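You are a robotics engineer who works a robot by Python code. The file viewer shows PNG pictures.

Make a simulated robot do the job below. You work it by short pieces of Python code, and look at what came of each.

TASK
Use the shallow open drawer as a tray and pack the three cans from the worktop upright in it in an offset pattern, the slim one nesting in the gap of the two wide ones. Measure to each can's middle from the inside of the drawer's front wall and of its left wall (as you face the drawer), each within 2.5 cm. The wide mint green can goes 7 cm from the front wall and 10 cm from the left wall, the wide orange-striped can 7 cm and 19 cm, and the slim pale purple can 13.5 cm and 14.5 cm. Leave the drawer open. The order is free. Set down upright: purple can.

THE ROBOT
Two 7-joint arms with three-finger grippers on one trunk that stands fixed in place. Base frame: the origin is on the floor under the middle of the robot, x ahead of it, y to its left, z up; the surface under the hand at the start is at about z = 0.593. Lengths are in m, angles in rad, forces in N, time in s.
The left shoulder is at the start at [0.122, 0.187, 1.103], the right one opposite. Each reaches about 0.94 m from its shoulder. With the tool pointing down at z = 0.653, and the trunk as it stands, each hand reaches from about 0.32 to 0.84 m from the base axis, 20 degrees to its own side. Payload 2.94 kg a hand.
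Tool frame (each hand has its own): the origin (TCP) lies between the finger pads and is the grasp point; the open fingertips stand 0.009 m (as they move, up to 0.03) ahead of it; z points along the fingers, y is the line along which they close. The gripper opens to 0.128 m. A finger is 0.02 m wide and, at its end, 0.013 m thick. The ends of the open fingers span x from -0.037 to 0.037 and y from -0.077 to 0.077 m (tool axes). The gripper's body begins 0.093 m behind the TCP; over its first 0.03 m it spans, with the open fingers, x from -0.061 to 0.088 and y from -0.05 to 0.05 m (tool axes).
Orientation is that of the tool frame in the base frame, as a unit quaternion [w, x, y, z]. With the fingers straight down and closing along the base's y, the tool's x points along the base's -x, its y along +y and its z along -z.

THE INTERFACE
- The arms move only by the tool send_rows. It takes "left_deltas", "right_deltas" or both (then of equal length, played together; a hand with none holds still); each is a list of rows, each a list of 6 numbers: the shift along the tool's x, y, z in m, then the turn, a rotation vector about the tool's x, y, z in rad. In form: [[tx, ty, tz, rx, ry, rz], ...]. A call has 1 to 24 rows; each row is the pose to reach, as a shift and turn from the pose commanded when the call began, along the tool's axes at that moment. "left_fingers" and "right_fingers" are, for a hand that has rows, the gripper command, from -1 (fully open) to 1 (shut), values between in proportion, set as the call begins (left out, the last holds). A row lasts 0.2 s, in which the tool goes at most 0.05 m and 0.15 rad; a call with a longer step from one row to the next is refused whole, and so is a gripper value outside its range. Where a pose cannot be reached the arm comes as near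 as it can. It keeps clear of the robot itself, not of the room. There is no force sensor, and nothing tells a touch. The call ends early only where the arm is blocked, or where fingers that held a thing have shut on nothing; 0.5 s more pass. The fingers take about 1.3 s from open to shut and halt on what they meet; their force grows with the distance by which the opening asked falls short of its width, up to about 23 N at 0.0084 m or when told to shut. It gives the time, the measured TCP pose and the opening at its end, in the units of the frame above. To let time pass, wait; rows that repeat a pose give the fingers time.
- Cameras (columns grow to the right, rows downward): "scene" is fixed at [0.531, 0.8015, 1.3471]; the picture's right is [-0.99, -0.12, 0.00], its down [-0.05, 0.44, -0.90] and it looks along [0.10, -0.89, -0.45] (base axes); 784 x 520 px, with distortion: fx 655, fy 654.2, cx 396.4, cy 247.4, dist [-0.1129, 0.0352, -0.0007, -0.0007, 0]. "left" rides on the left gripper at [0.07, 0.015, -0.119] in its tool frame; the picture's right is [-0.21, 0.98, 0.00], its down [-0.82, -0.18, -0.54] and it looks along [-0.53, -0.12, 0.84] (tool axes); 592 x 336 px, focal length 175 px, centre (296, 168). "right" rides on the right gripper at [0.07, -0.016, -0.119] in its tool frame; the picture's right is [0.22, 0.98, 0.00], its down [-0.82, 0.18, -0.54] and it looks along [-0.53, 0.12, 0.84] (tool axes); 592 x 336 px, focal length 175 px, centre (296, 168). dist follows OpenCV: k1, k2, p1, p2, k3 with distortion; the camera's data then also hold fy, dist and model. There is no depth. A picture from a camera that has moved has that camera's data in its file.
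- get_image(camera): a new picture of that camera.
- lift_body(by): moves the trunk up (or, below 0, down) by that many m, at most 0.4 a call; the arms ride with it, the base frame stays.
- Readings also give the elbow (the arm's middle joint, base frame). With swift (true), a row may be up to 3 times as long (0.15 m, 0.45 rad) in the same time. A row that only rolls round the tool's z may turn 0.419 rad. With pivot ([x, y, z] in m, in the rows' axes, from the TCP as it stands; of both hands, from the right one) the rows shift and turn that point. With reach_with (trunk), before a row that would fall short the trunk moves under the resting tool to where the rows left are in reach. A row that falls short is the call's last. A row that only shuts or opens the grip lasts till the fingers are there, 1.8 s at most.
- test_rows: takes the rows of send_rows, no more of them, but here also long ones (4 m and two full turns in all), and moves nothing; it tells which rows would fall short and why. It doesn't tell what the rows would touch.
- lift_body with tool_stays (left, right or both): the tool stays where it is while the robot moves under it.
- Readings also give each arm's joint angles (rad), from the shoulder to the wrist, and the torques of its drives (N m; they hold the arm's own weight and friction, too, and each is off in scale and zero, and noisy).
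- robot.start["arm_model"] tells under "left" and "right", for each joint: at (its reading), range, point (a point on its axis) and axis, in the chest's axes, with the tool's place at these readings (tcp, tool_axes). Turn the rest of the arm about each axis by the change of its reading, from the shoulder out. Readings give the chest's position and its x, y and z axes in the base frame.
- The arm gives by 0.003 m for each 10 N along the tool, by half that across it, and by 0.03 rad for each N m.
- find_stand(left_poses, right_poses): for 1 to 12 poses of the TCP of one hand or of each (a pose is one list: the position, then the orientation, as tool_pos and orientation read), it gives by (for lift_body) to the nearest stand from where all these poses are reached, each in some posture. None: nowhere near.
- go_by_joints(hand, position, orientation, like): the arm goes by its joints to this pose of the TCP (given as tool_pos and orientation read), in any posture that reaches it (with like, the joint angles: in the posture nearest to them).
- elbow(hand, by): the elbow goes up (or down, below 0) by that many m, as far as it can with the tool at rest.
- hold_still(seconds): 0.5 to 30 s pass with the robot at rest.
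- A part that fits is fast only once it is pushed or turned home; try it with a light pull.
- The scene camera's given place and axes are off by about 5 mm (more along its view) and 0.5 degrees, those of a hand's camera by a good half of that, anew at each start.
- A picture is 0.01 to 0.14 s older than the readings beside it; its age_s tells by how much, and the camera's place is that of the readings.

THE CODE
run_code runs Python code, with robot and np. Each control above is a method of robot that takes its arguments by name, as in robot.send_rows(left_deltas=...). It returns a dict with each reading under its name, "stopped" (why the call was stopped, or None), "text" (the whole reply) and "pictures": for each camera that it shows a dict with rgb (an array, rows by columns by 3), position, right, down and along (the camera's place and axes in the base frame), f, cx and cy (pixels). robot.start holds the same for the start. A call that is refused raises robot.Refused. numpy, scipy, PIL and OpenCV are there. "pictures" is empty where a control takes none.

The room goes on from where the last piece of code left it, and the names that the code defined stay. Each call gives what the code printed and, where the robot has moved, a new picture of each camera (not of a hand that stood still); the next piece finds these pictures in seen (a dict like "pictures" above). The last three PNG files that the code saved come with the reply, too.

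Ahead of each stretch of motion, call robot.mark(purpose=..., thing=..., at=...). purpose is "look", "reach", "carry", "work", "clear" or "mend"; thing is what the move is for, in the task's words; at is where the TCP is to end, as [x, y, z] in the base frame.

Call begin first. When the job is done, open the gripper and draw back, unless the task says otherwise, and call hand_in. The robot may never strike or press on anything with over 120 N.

Request:
begin()

```text
The code runs in /workdir/runs/start0.
t: 0.0
left_tool_pos: [0.4269, 0.2366, 1.1643]
left_orientation: [0.0, 0.0, 1.0, 0.001]
left_finger_gap: 0.128
left_joint angles: [2.653, 1.648, -1.243, 2.004, -0.906, 2.011, -2.039]
left_joint torques: [9.73, -3.47, 3.67, -3.88, 0.0, 0.05, -0.05]
left_elbow: [0.2708, 0.4876, 1.2404]
right_tool_pos: [0.577, -0.2181, 1.1038]
right_orientation: [0.0, 0.001, 1.0, 0.0]
right_finger_gap: 0.1278
right_joint angles: [2.232, 1.361, -0.995, 1.67, -1.269, 2.011, -2.217]
right_joint torques: [15.23, 2.45, 12.38, -2.18, 0.02, 0.05, -0.16]
right_elbow: [0.3705, -0.4399, 1.1902]
trunk travel left (down, up): [-0.29, 0.257]
chest position: [0.0759, -0.0002, 1.0884]
chest axes: [[0.8189, -0.0002, -0.574], [0.0002, 1.0, 0.0], [0.574, -0.0001, 0.8189]]
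at 0 s; pictures: scene, right, left
```

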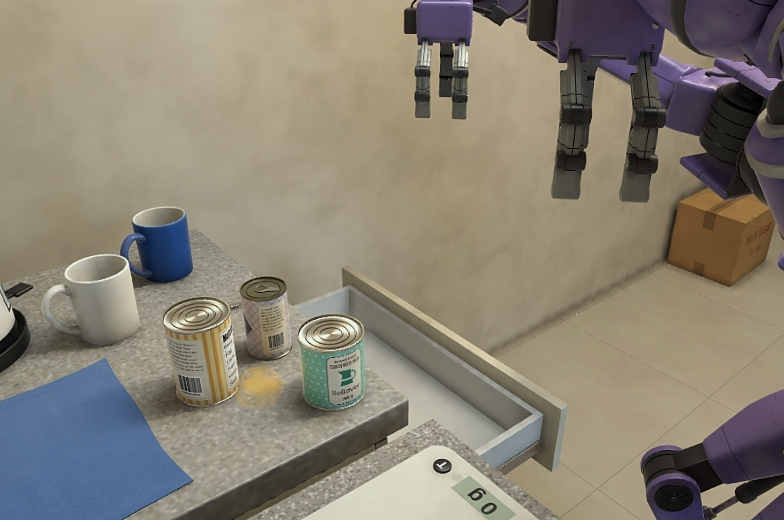

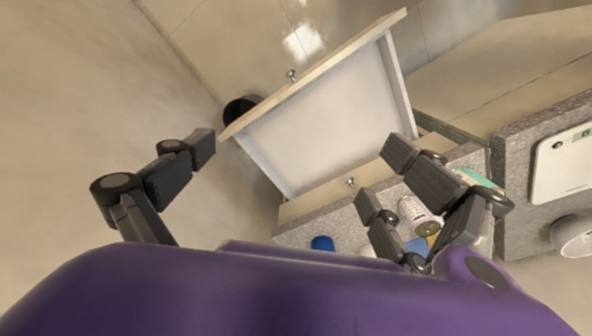

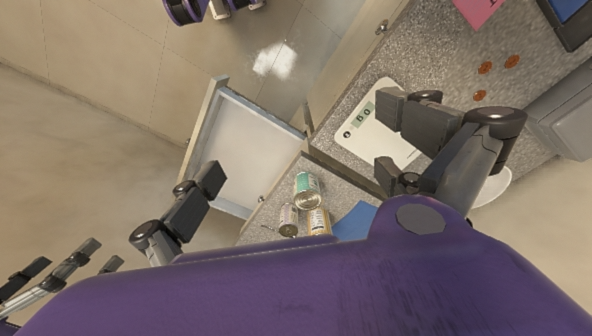

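```python
import cv2, pickle
from PIL import Image
S=robot.start
for k,v in S.items():
    if k not in('pictures','text'): print(k,v)
for c,p in S['pictures'].items():
    print(c,{k:v for k,v in p.items() if k!='rgb'}, p['rgb'].shape)
def up(p,name,box=None,s=3):
    im=Image.fromarray(p['rgb'])
    if box: im=im.crop(box)
    im=im.resize((im.width*s,im.height*s),Image.BICUBIC); im.save(name)
P0=S['pictures']
up(P0['scene'],'a.png',(140,230,600,520),3)
up(P0['right'],'b.png',(190,0,560,280),4)
up(P0['left'],'c.png',(150,50,420,260),5)
```

```text
stopped None
t 0.0
left_tool_pos [0.4269, 0.2366, 1.1643]
left_orientation [0.0, 0.0, 1.0, 0.001]
left_finger_gap 0.128
left_joint angles [2.653, 1.648, -1.243, 2.004, -0.906, 2.011, -2.039]
left_joint torques [9.73, -3.47, 3.67, -3.88, 0.0, 0.05, -0.05]
left_elbow [0.2708, 0.4876, 1.2404]
right_tool_pos [0.577, -0.2181, 1.1038]
right_orientation [0.0, 0.001, 1.0, 0.0]
right_finger_gap 0.1278
right_joint angles [2.232, 1.361, -0.995, 1.67, -1.269, 2.011, -2.217]
right_joint torques [15.23, 2.45, 12.38, -2.18, 0.02, 0.05, -0.16]
right_elbow [0.3705, -0.4399, 1.1902]
trunk travel left (down, up) [-0.29, 0.257]
chest position [0.0759, -0.0002, 1.0884]
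chest axes [[0.8189, -0.0002, -0.574], [0.0002, 1.0, 0.0], [0.574, -0.0001, 0.8189]]
arm_model {'left': {'at': [2.65273, 1.64689, -1.24215, 2.00399, -0.90635, 2.00992, -2.03889], 'range': [[-1.15192, 2.96706], [-0.40143, 2.56563], [-2.56563, 2.56563], [0.03491, 2.51327], [-2.86234, 2.86234], [-2.00713, 2.00713], [-3.00197, 3.00197]], 'point': [[0.02, 0.1256, 0.0], [0.0301, 0.1866, 0.0388], [0.0415, 0.282, 0.0907], [0.0727, 0.4893, 0.2388], [0.0874, 0.4209, 0.3261], [0.1082, 0.2362, 0.4591], [0.1398, 0.2363, 0.4141]], 'axis': [[0.0, -0.9553, -0.2955], [-0.8829, -0.1388, 0.4486], [-0.1043, -0.8736, -0.4754], [0.9834, -0.0193, -0.1803], [-0.0909, 0.8082, -0.5819], [0.7299, 0.4516, 0.5131], [-0.5745, -0.0014, 0.8185]], 'slides': [False, False, False, False, False, False, False], 'tcp': [0.2449, 0.2365, 0.2643], 'tool_axes': [[-0.8185, -0.0004, -0.5745], [-0.0011, 1.0, 0.0009], [0.5745, 0.0014, -0.8185]]}, 'right': {'at': [2.23315, 1.36101, -0.99414, 1.67045, -1.26903, 2.00992, -2.21692], 'range': [[-1.15192, 2.96706], [-0.40143, 2.56563], [-2.56563, 2.56563], [0.03491, 2.51327], [-2.86234, 2.86234], [-2.00713, 2.00713], [-3.00197, 3.00197]], 'point': [[0.02, -0.1256, 0.0], [0.037, -0.1883, 0.0333], [0.079, -0.2697, 0.0927], [0.1846, -0.4392, 0.254], [0.2191, -0.3827, 0.3444], [0.2653, -0.2178, 0.4956], [0.2969, -0.2178, 0.4506]], 'axis': [[0.0, -0.9553, 0.2955], [0.615, -0.233, -0.7533], [0.3848, -0.7452, 0.5446], [-0.8908, -0.1453, 0.4306], [0.2022, 0.7218, 0.6619], [-0.6533, 0.6029, -0.4579], [0.5744, 0.0007, -0.8186]], 'slides': [False, False, False, False, False, False, False], 'tcp': [0.402, -0.2177, 0.3008], 'tool_axes': [[-0.8186, 0.0011, -0.5744], [0.0005, 1.0, 0.0012], [0.5744, 0.0007, -0.8186]]}}
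scene {'position': array([0.531 , 0.8015, 1.3471]), 'right': array([-0.9932, -0.1165,  0.    ]), 'down': array([-0.0519,  0.4427, -0.8951]), 'along': array([ 0.1043, -0.8891, -0.4458]), 'f': 655.0, 'cx': 396.4, 'cy': 247.4, 'fy': 654.2, 'dist': array([-0.1129,  0.0352, -0.0007, -0.0007,  0.    ]), 'model': 'radial', 'age_s': 0.038} (520, 784, 3)
right {'position': array([ 0.5059, -0.233 ,  1.2225]), 'right': array([-0.2131,  0.977 ,  0.0021]), 'down': array([0.8215, 0.178 , 0.5416]), 'along': array([ 0.5288,  0.1172, -0.8406]), 'f': 175.3, 'cx': 296.0, 'cy': 168.0, 'age_s': 0.044} (336, 592, 3)
left {'position': array([0.3568, 0.2517, 1.2839]), 'right': array([0.2136, 0.9769, 0.0016]), 'down': array([ 0.8224, -0.1807,  0.5394]), 'along': array([ 0.5272, -0.1139, -0.8421]), 'f': 175.3, 'cx': 296.0, 'cy': 168.0, 'age_s': 0.042} (336, 592, 3)
at 0 s; pictures: a.png, b.png, c.png
```

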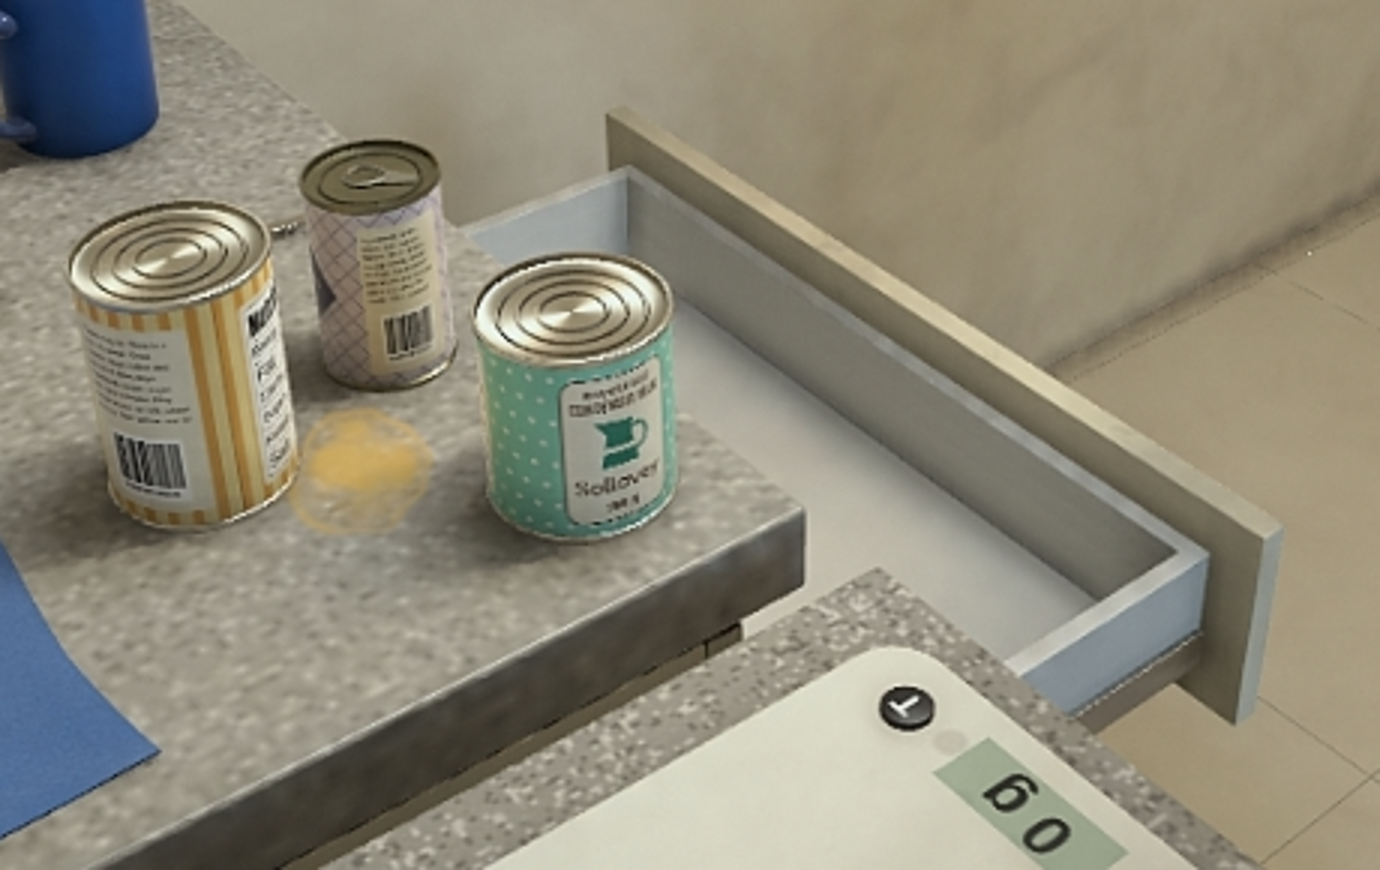

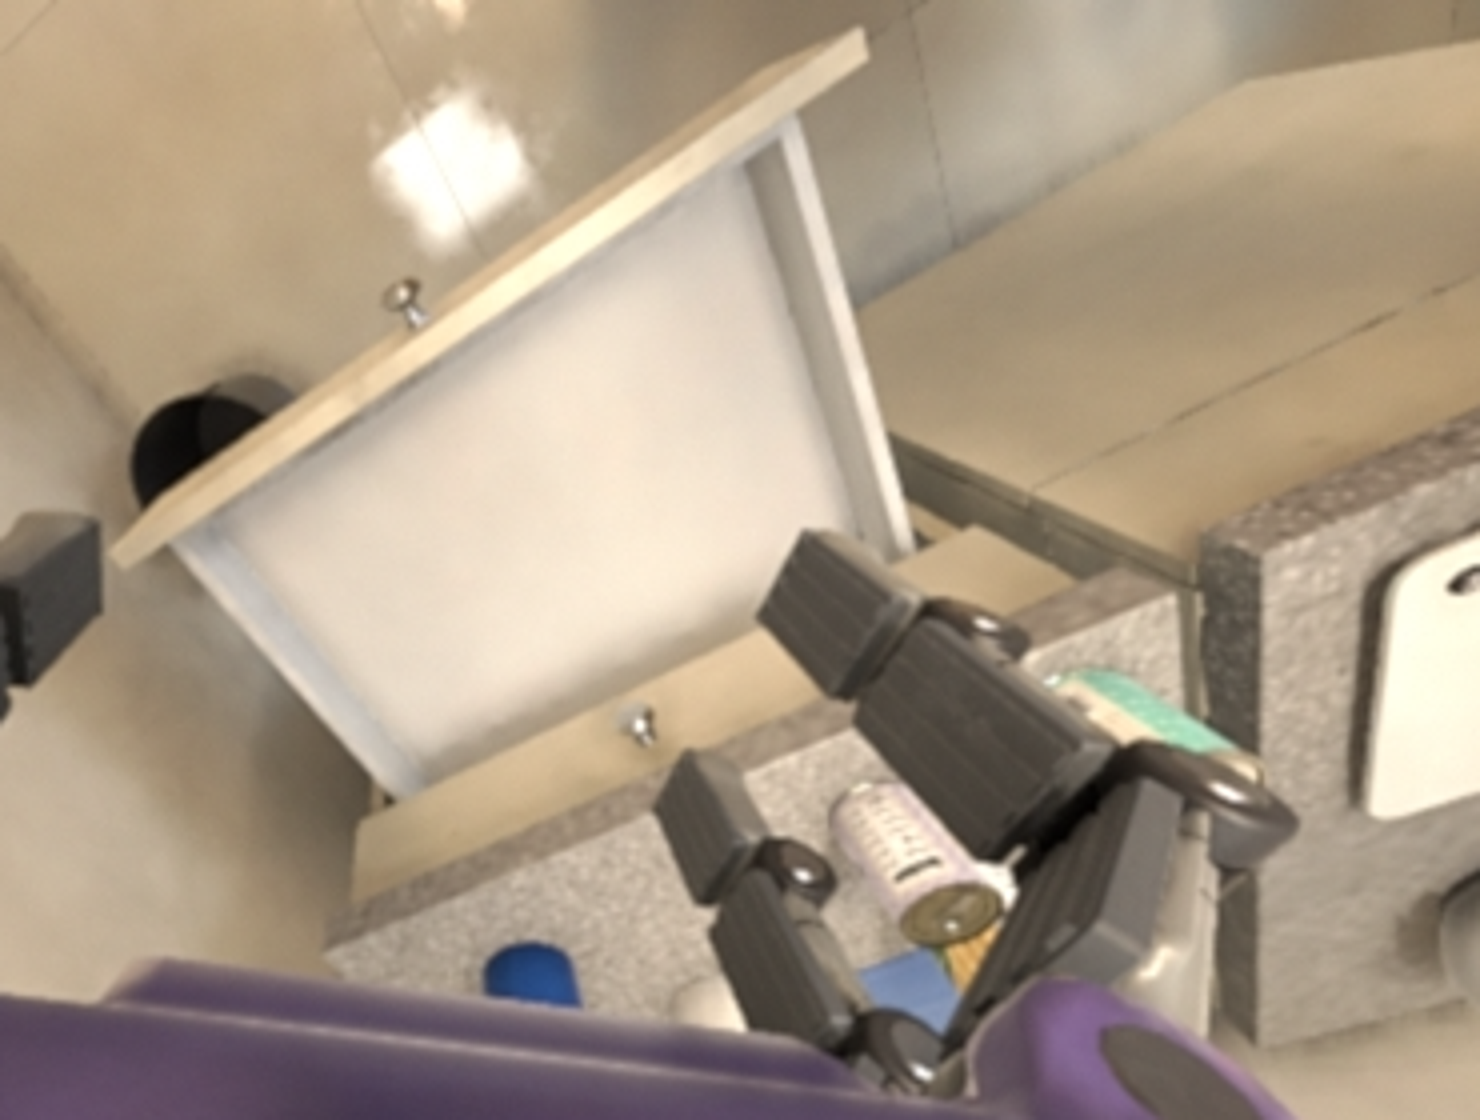

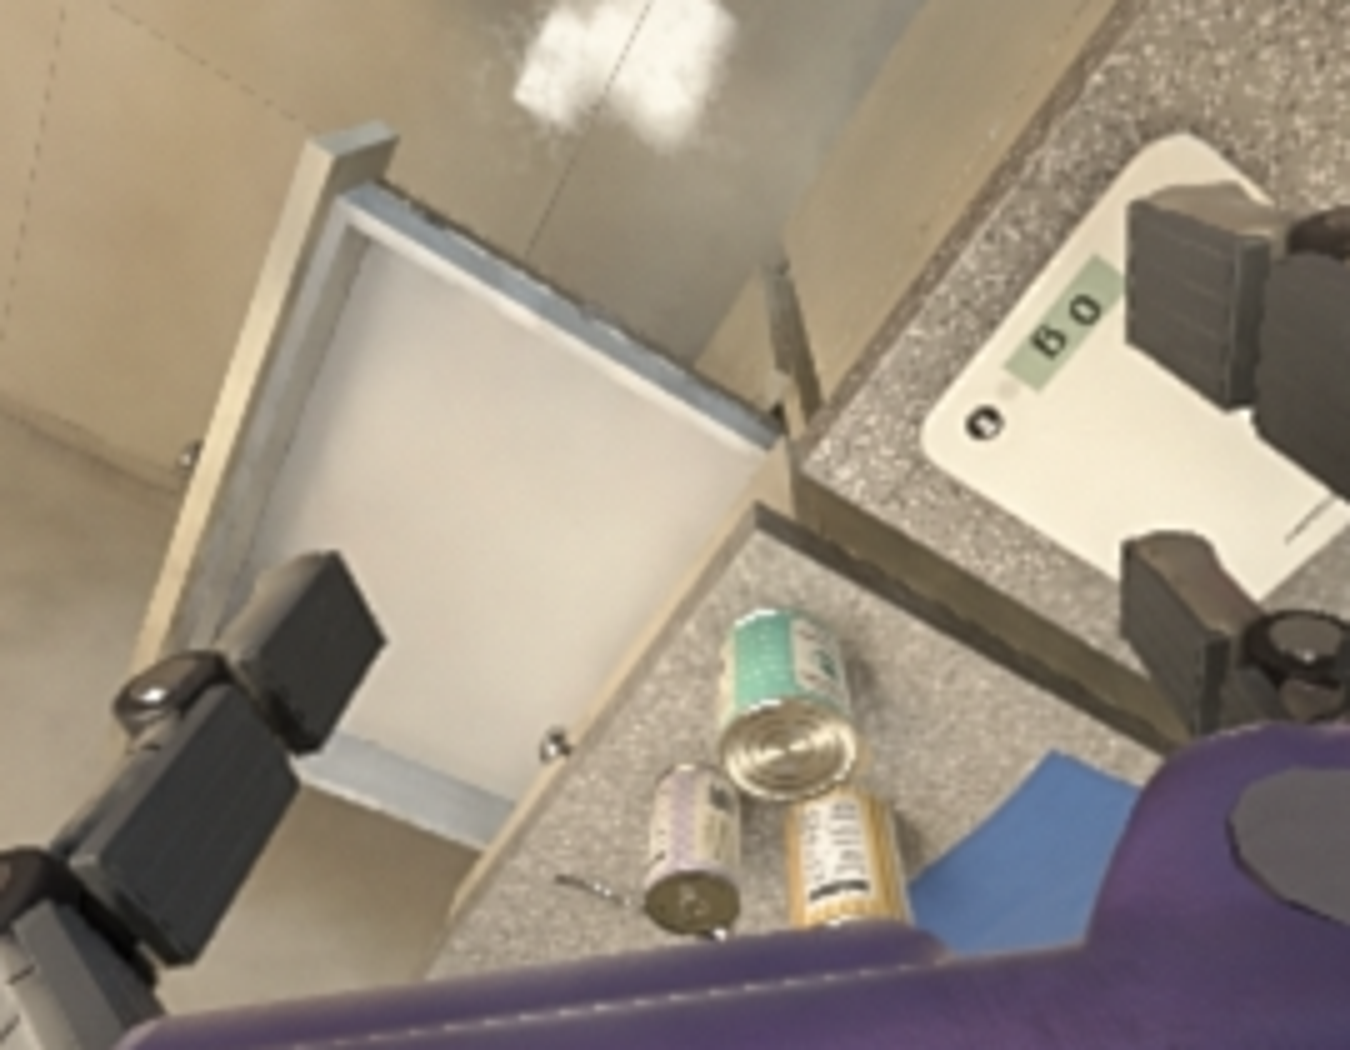

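```python
def ray(p,u,v):
    if 'dist' in p and p['dist'] is not None:
        K=np.array([[p['f'],0,p['cx']],[0,p.get('fy',p['f']),p['cy']],[0,0,1.]])
        x,y=cv2.undistortPoints(np.array([[[u,v]]],float),K,np.array(p['dist'],float))[0,0]
    else:
        x,y=(u-p['cx'])/p['f'],(v-p['cy'])/p['f']
    d=np.array(p['along'])+x*np.array(p['right'])+y*np.array(p['down'])
    return np.array(p['position'],float),d/np.linalg.norm(d)
def proj(p,X):
    X=np.atleast_2d(X)-np.array(p['position'])
    z=X@np.array(p['along']);x=X@np.array(p['right'])/z;y=X@np.array(p['down'])/z
    if 'dist' in p and p['dist'] is not None:
        k1,k2,p1,p2,k3=p['dist'];r2=x*x+y*y;s=1+k1*r2+k2*r2**2+k3*r2**3
        x,y=x*s+2*p1*x*y+p2*(r2+2*x*x),y*s+p1*(r2+2*y*y)+2*p2*x*y
    return np.stack([p['cx']+p['f']*x,p['cy']+p.get('fy',p['f'])*y],-1)
def tri(obs):
    A=np.zeros((3,3));b=np.zeros(3);R=[]
    for p,(u,v) in obs:
        o,d=ray(p,u,v);M=np.eye(3)-np.outer(d,d);A+=M;b+=M@o;R.append((o,M))
    X=np.linalg.solve(A,b)
    return X,[round(float(np.linalg.norm(M@(X-o))),4) for o,M in R]
def onz(p,uv,z):
    o,d=ray(p,*uv);return o+d*(z-o[2])/d[2]
A=lambda x,y:(P0['scene'],(140+x/3-.5,230+y/3-.5))
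B=lambda x,y:(P0['right'],(190+x/4-.5,y/4-.5))
C=lambda x,y:(P0['left'],(150+x/5-.5,50+y/5-.5))
np.set_printoptions(precision=4,suppress=True)
F={'panel L outer':[A(1283,527),B(863,27),C(308,137)],
'panel L inner':[A(1265,540),B(868,58),C(333,158)],
'panel R outer':[A(622,105),B(108,552)],
'panel R inner':[A(606,113),B(125,570)],
'box FL inner':[A(1178,549),B(781,137),C(348,222)],
'box FL outer':[A(1207,553),B(797,113),C(345,195)],
'box FR outer':[A(630,165),B(170,545)],
'worktop corner':[A(804,506),B(1176,592),C(755,528)],
'worktop2 corner':[A(878,567),B(1262,552),C(803,468)],
'green top':[A(573,307),C(790,750)],
'purple top':[A(370,176),B(952,913),C(692,902)],
'knob upper':[B(638,722),C(553,743)],
'T':[A(906,708),C(984,422)],
}
for k,o in F.items(): print(k,*tri(o))
```

```text
panel L outer [ 0.3585 -0.0089  0.6845] [0.002, 0.0026, 0.0043]
panel L inner [0.3704 0.0013 0.6845] [0.0018, 0.0023, 0.0033]
panel R outer [ 0.7865 -0.441   0.6764] [0.0008, 0.0008]
panel R inner [ 0.7971 -0.4263  0.6781] [0.0028, 0.0028]
box FL inner [ 0.4098 -0.0196  0.6561] [0.0011, 0.0024, 0.0033]
box FL outer [ 0.3952 -0.0152  0.6567] [0.0006, 0.0036, 0.004]
box FR outer [ 0.7763 -0.3966  0.6539] [0.0043, 0.0043]
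worktop corner [0.5854 0.2173 0.8639] [0.0015, 0.0027, 0.0037]
worktop2 corner [0.5555 0.248  0.8625] [0.001, 0.0017, 0.0024]
green top [0.6723 0.2139 0.9439] [0.0008, 0.0008]
purple top [0.771  0.1395 0.952 ] [0.0014, 0.0026, 0.0025]
knob upper [0.8003 0.0097 0.7593] [0.005, 0.005]
T [0.5405 0.3371 0.8813] [0.0014, 0.0014]
at 0 s; pictures: none, as the robot has not moved
```

```python
up(P0['scene'],'a.png',(150,265,380,420),6)
up(P0['scene'],'b.png',(390,0,690,220),5)
up(P0['scene'],'c.png',None,2)
```

```text
at 0 s; pictures: a.png, b.png, c.png
```

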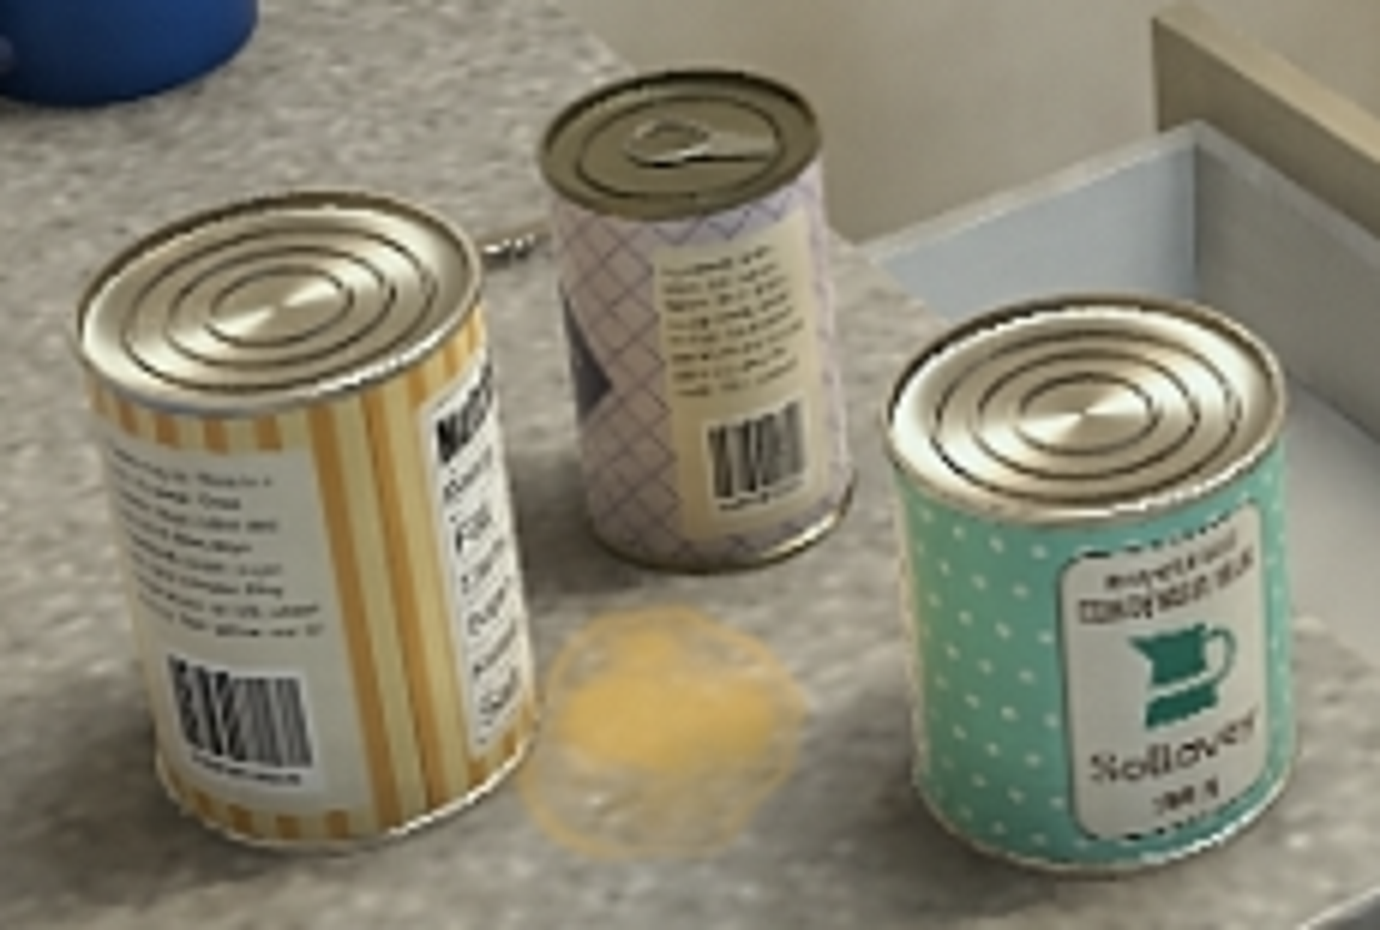

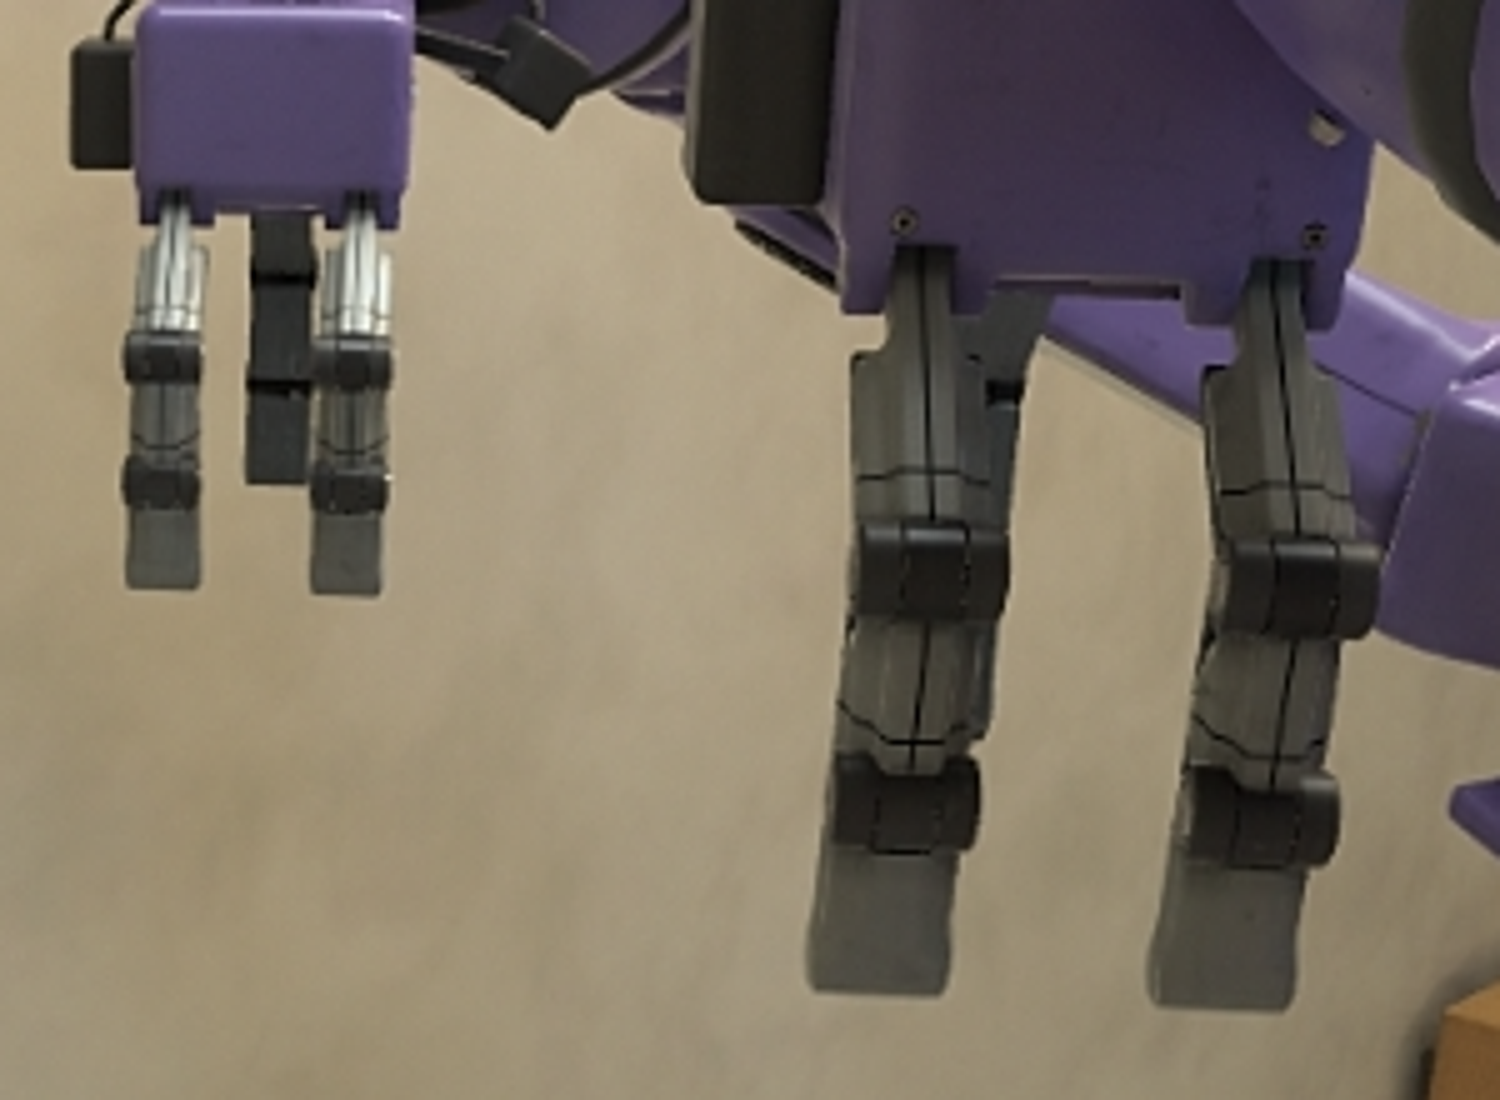

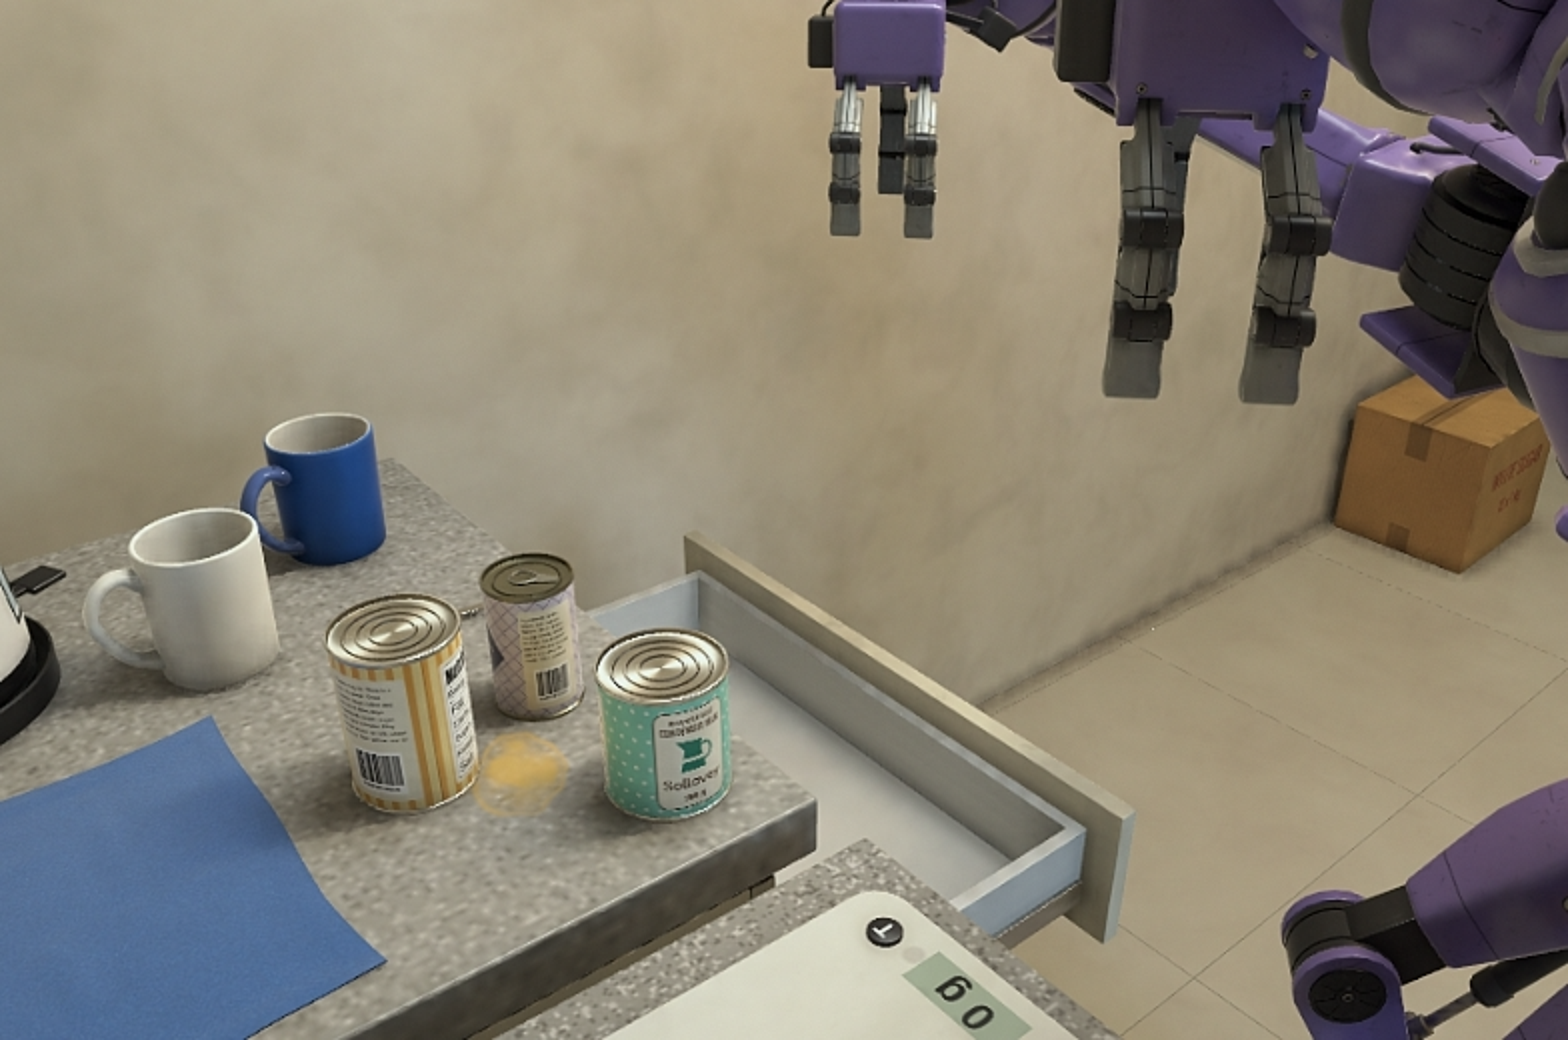

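```python
from scipy.optimize import least_squares
from scipy.spatial.transform import Rotation as Rot, Slerp
def corr(p,c):
    M=np.array([p['right'],p['down'],p['along']]).T
    M2=M@Rot.from_rotvec(c[3:]).as_matrix()
    q=dict(p);q['position']=np.array(p['position'])+M@c[:3];q['right'],q['down'],q['along']=M2.T
    return q
PICS={'s0':('scene',P0['scene']),'r0':('right',P0['right']),'l0':('left',P0['left'])}
a3=lambda x,y:('s0',(140+x/3-.5,230+y/3-.5))
a6=lambda x,y:('s0',(150+x/6-.5,265+y/6-.5))
a5=lambda x,y:('s0',(390+x/5-.5,y/5-.5))
a2=lambda x,y:('s0',(x/2-.5,y/2-.5))
b4=lambda x,y:('r0',(190+x/4-.5,y/4-.5))
c5=lambda x,y:('l0',(150+x/5-.5,50+y/5-.5))
init=dict(ox=.41,oy=-.02,th=-np.pi/4,W=.52,zt=.655,t=.012,zp=.68,tp=.018,e=.04,zw=.863,cu=-.04,cw=.29,zf=.593,
 gx=.672,gy=.214,gr=.036,gh=.08,px=.771,py=.14,pr=.028,ph=.088,qx=.81,qy=.22,qr=.037,qh=.1,
 Tx=.54,Ty=.337,Tz=.88,kx=.555,ky=.248,kz=.863)
def D(m,u,w,z):
    c,s=np.cos(m['th']),np.sin(m['th'])
    return np.array([m['ox']+u*c-w*s,m['oy']+u*s+w*c,z])
PTS=[(lambda m:D(m,-m['e'],-m['t']-m['tp'],m['zp']),[a3(1283,527),b4(863,27),c5(308,137)],.7),
(lambda m:D(m,-m['e'],-m['t'],m['zp']),[a3(1265,540),b4(868,58),c5(333,158)],.7),
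(lambda m:D(m,m['W']+m['e'],-m['t']-m['tp'],m['zp']),[a3(622,105),b4(108,552)],.7),
(lambda m:D(m,m['W']+m['e'],-m['t'],m['zp']),[a6(1152,20),b4(125,570)],.7),
(lambda m:D(m,0,0,m['zt']),[a3(1178,549),b4(781,137),c5(348,222)],.6),
(lambda m:D(m,-m['t'],-m['t'],m['zt']),[a3(1207,553),b4(797,113),c5(345,195)],1),
(lambda m:D(m,m['W']+m['t'],-m['t'],m['zt']),[a6(1200,120),b4(170,545)],1),
(lambda m:D(m,m['W'],0,m['zt']),[a6(1195,143)],.7),
(lambda m:D(m,0,0,m['zf']),[b4(745,165),c5(368,245)],1.5),
(lambda m:D(m,m['cu'],m['cw'],m['zw']),[a3(804,506),b4(1176,592),c5(755,528)],.7),
(lambda m:np.array([m['Tx'],m['Ty'],m['Tz']]),[a3(906,708),c5(984,422)],.7),
(lambda m:np.array([m['kx'],m['ky'],m['kz']]),[a3(878,567),b4(1262,552),c5(803,468)],.7),
(lambda m:np.array([m['gx'],m['gy'],m['zw']+m['gh']]),[c5(790,750)],.7),
(lambda m:np.array([m['px'],m['py'],m['zw']+m['ph']]),[c5(692,902),b4(952,913)],.7),
]
for tcp,lst in ((S['left_tool_pos'],[(.027,.075,a5(878,995)),(-.027,.075,a5(1222,1009))]),(S['right_tool_pos'],[(.027,.075,a5(163,589)),(-.027,.075,a5(346,595)),(0,-.064,a5(277,484))])):
    for dx,dy,o in lst:
        PTS.append((lambda m,X=np.array(tcp)+[dx,dy,-.009]:X,[o],1.5))
CIRC=[('g',1,[a6(*q) for q in [(885,430),(1090,292),(1288,400),(1080,530),(950,322),(1230,322),(1240,478),(940,502)]]+[c5(719,750),c5(860,750),c5(790,700),c5(790,800)]),
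('g',0,[a6(*q) for q in [(1100,876),(1000,857),(930,808),(1200,858),(1280,797)]]+[c5(780,608)]),
('q',1,[a6(*q) for q in [(75,330),(310,191),(484,270),(220,416),(150,232),(430,212),(400,372),(110,388)]]),
('q',0,[a6(*q) for q in [(320,852),(200,822),(440,826),(520,762)]]),
('p',1,[a6(*q) for q in [(537,160),(700,67),(822,130),(660,220),(590,90),(790,85),(770,195),(570,203)]]),
('p',0,[a6(*q) for q in [(710,574),(620,555),(800,553),(850,500)]]+[c5(695,763)])]
LINES=[(lambda m:(D(m,0,0,m['zt']),D(m,0,.28,m['zt'])),[a3(1005,661),b4(893,540)]),
(lambda m:(D(m,-m['t'],0,m['zt']),D(m,-m['t'],.28,m['zt'])),[a3(1023,678),b4(912,545),c5(765,450)]),
(lambda m:(D(m,m['W']+m['t'],0,m['zt']),D(m,m['W']+m['t'],.28,m['zt'])),[a6(860,245),b4(393,797)]),
(lambda m:(D(m,m['cu'],m['cw'],m['zw']),D(m,.6,m['cw'],m['zw'])),[a2(392,458),a6(850,248),b4(325,950),b4(750,770),c5(428,975)]),
(lambda m:(D(m,m['cu'],m['cw'],m['zw']),D(m,m['cu'],.7,m['zw'])),[a3(95,866),a3(450,685)]),
]
ang=np.linspace(0,2*np.pi,181)
def circ(m,k,top,zb=None):
    zb=m['zw'] if zb is None else zb
    return np.stack([m[k+'x']+m[k+'r']*np.cos(ang),m[k+'y']+m[k+'r']*np.sin(ang),0*ang+zb+top*m[k+'h']],1)
def sd(poly,uv):
    a,b=poly[:-1],poly[1:];d=b-a;t=np.clip(((uv-a)*d).sum(1)/(d*d).sum(1),0,1)
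    e=uv-(a+t[:,None]*d);i=np.argmin((e*e).sum(1));return (d[i,0]*e[i,1]-d[i,1]*e[i,0])/np.linalg.norm(d[i])
EXTRA=[]
def fit(init):
    keys=list(init)
    def unpack(x): return dict(zip(keys,x[18:])),{'scene':x[:6],'right':x[6:12],'left':x[12:18]}
    def res(x):
        m,cc=unpack(x);cams={k:corr(p,cc[n]) for k,(n,p) in PICS.items()};r=[]
        r+=list(x[:6]/[.004,.004,.007,.007,.007,.007])+list(x[6:18]/np.tile([.0025]*3+[.004]*3,2))+[(m['zf']-.593)/.002,(m['kz']-m['zw'])/.003]
        for f,obs,s in PTS:
            for c,uv in obs: r+=list((proj(cams[c],f(m))[0]-uv)/s)
        for k,top,obs in CIRC:
            X=circ(m,k,top)
            for c,uv in obs: r.append(sd(proj(cams[c],X),np.array(uv))/.6)
        for f,obs in LINES:
            a,b=f(m);X=a+np.linspace(-.1,1.1,25)[:,None]*(b-a)
            for c,uv in obs: r.append(sd(proj(cams[c],X),np.array(uv))/.7)
        for f in EXTRA: r+=list(f(m,cams))
        return np.array(r)
    s=least_squares(res,np.r_[np.zeros(18),list(init.values())],loss='soft_l1',x_scale=.01)
    m,cc=unpack(s.x);sg=np.sqrt(np.diag(np.linalg.pinv(s.jac.T@s.jac)))
    print('rms',np.sqrt((s.fun**2).mean()),'max',abs(s.fun).max())
    print({k:(round(float(m[k]),4),round(float(g),4)) for k,g in zip(keys,sg[18:])});print(cc)
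    return m,cc
M,CC=fit(init)
def overlay(p,curves,name,box,s):
    im=np.array(Image.fromarray(p['rgb']).crop(box).resize(((box[2]-box[0])*s,(box[3]-box[1])*s),Image.BICUBIC))
    for X in curves:
        X=np.array(X);X=X[(X-p['position'])@p['along']>.02]
        if len(X)<2: continue
        q=(proj(p,X)+.5-box[:2])*s
        cv2.polylines(im,[np.round(q).astype(np.int32)],False,(255,0,0),1,cv2.LINE_AA)
    Image.fromarray(im).save(name)
def seg(*P): return np.concatenate([a+np.linspace(0,1,15)[:,None]*(b-a) for a,b in zip(P[:-1],P[1:])])
def curves(m):
    return [circ(m,k,t) for k in 'gpq' for t in (0,1)]+[seg(D(m,0,.3,z),D(m,0,0,z),D(m,m['W'],0,z),D(m,m['W'],.3,z)) for z in (m['zt'],m['zf'])]+[seg(D(m,m['cu'],.6,m['zw']),D(m,m['cu'],m['cw'],m['zw']),D(m,.56,m['cw'],m['zw']))]
overlay(corr(P0['scene'],CC['scene']),curves(M),'a.png',(140,230,600,520),3)
overlay(corr(P0['right'],CC['right']),curves(M),'b.png',(190,0,560,280),4)
overlay(corr(P0['left'],CC['left']),curves(M),'c.png',(150,50,420,260),5)
```

```text
rms 0.9730456651849803 max 5.190882057751168
{'ox': (0.4125, 0.0017), 'oy': (-0.0195, 0.0028), 'th': (-0.7871, 0.0031), 'W': (0.513, 0.0034), 'zt': (0.6566, 0.0034), 't': (0.0123, 0.0008), 'zp': (0.6862, 0.0032), 'tp': (0.0166, 0.0011), 'e': (0.0437, 0.0009), 'zw': (0.8678, 0.0022), 'cu': (-0.0448, 0.0014), 'cw': (0.2924, 0.002), 'zf': (0.5934, 0.002), 'gx': (0.6741, 0.0018), 'gy': (0.2128, 0.0024), 'gr': (0.0372, 0.0005), 'gh': (0.0798, 0.001), 'px': (0.7734, 0.0023), 'py': (0.1379, 0.0027), 'pr': (0.0292, 0.0006), 'ph': (0.0867, 0.001), 'qx': (0.8226, 0.0027), 'qy': (0.224, 0.0026), 'qr': (0.0375, 0.0005), 'qh': (0.0991, 0.001), 'Tx': (0.5432, 0.0015), 'Ty': (0.3374, 0.0026), 'Tz': (0.8853, 0.0026), 'kx': (0.5576, 0.0016), 'ky': (0.248, 0.0024), 'kz': (0.8657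, 0.0023)}
{'scene': array([ 0.    , -0.0013, -0.0024,  0.0029, -0.0008,  0.0051]), 'right': array([-0.0013,  0.0018,  0.0003,  0.0009,  0.0029, -0.0012]), 'left': array([ 0.0003,  0.0024,  0.0011, -0.0044,  0.002 ,  0.0047])}
at 0 s; pictures: a.png, b.png, c.png
```

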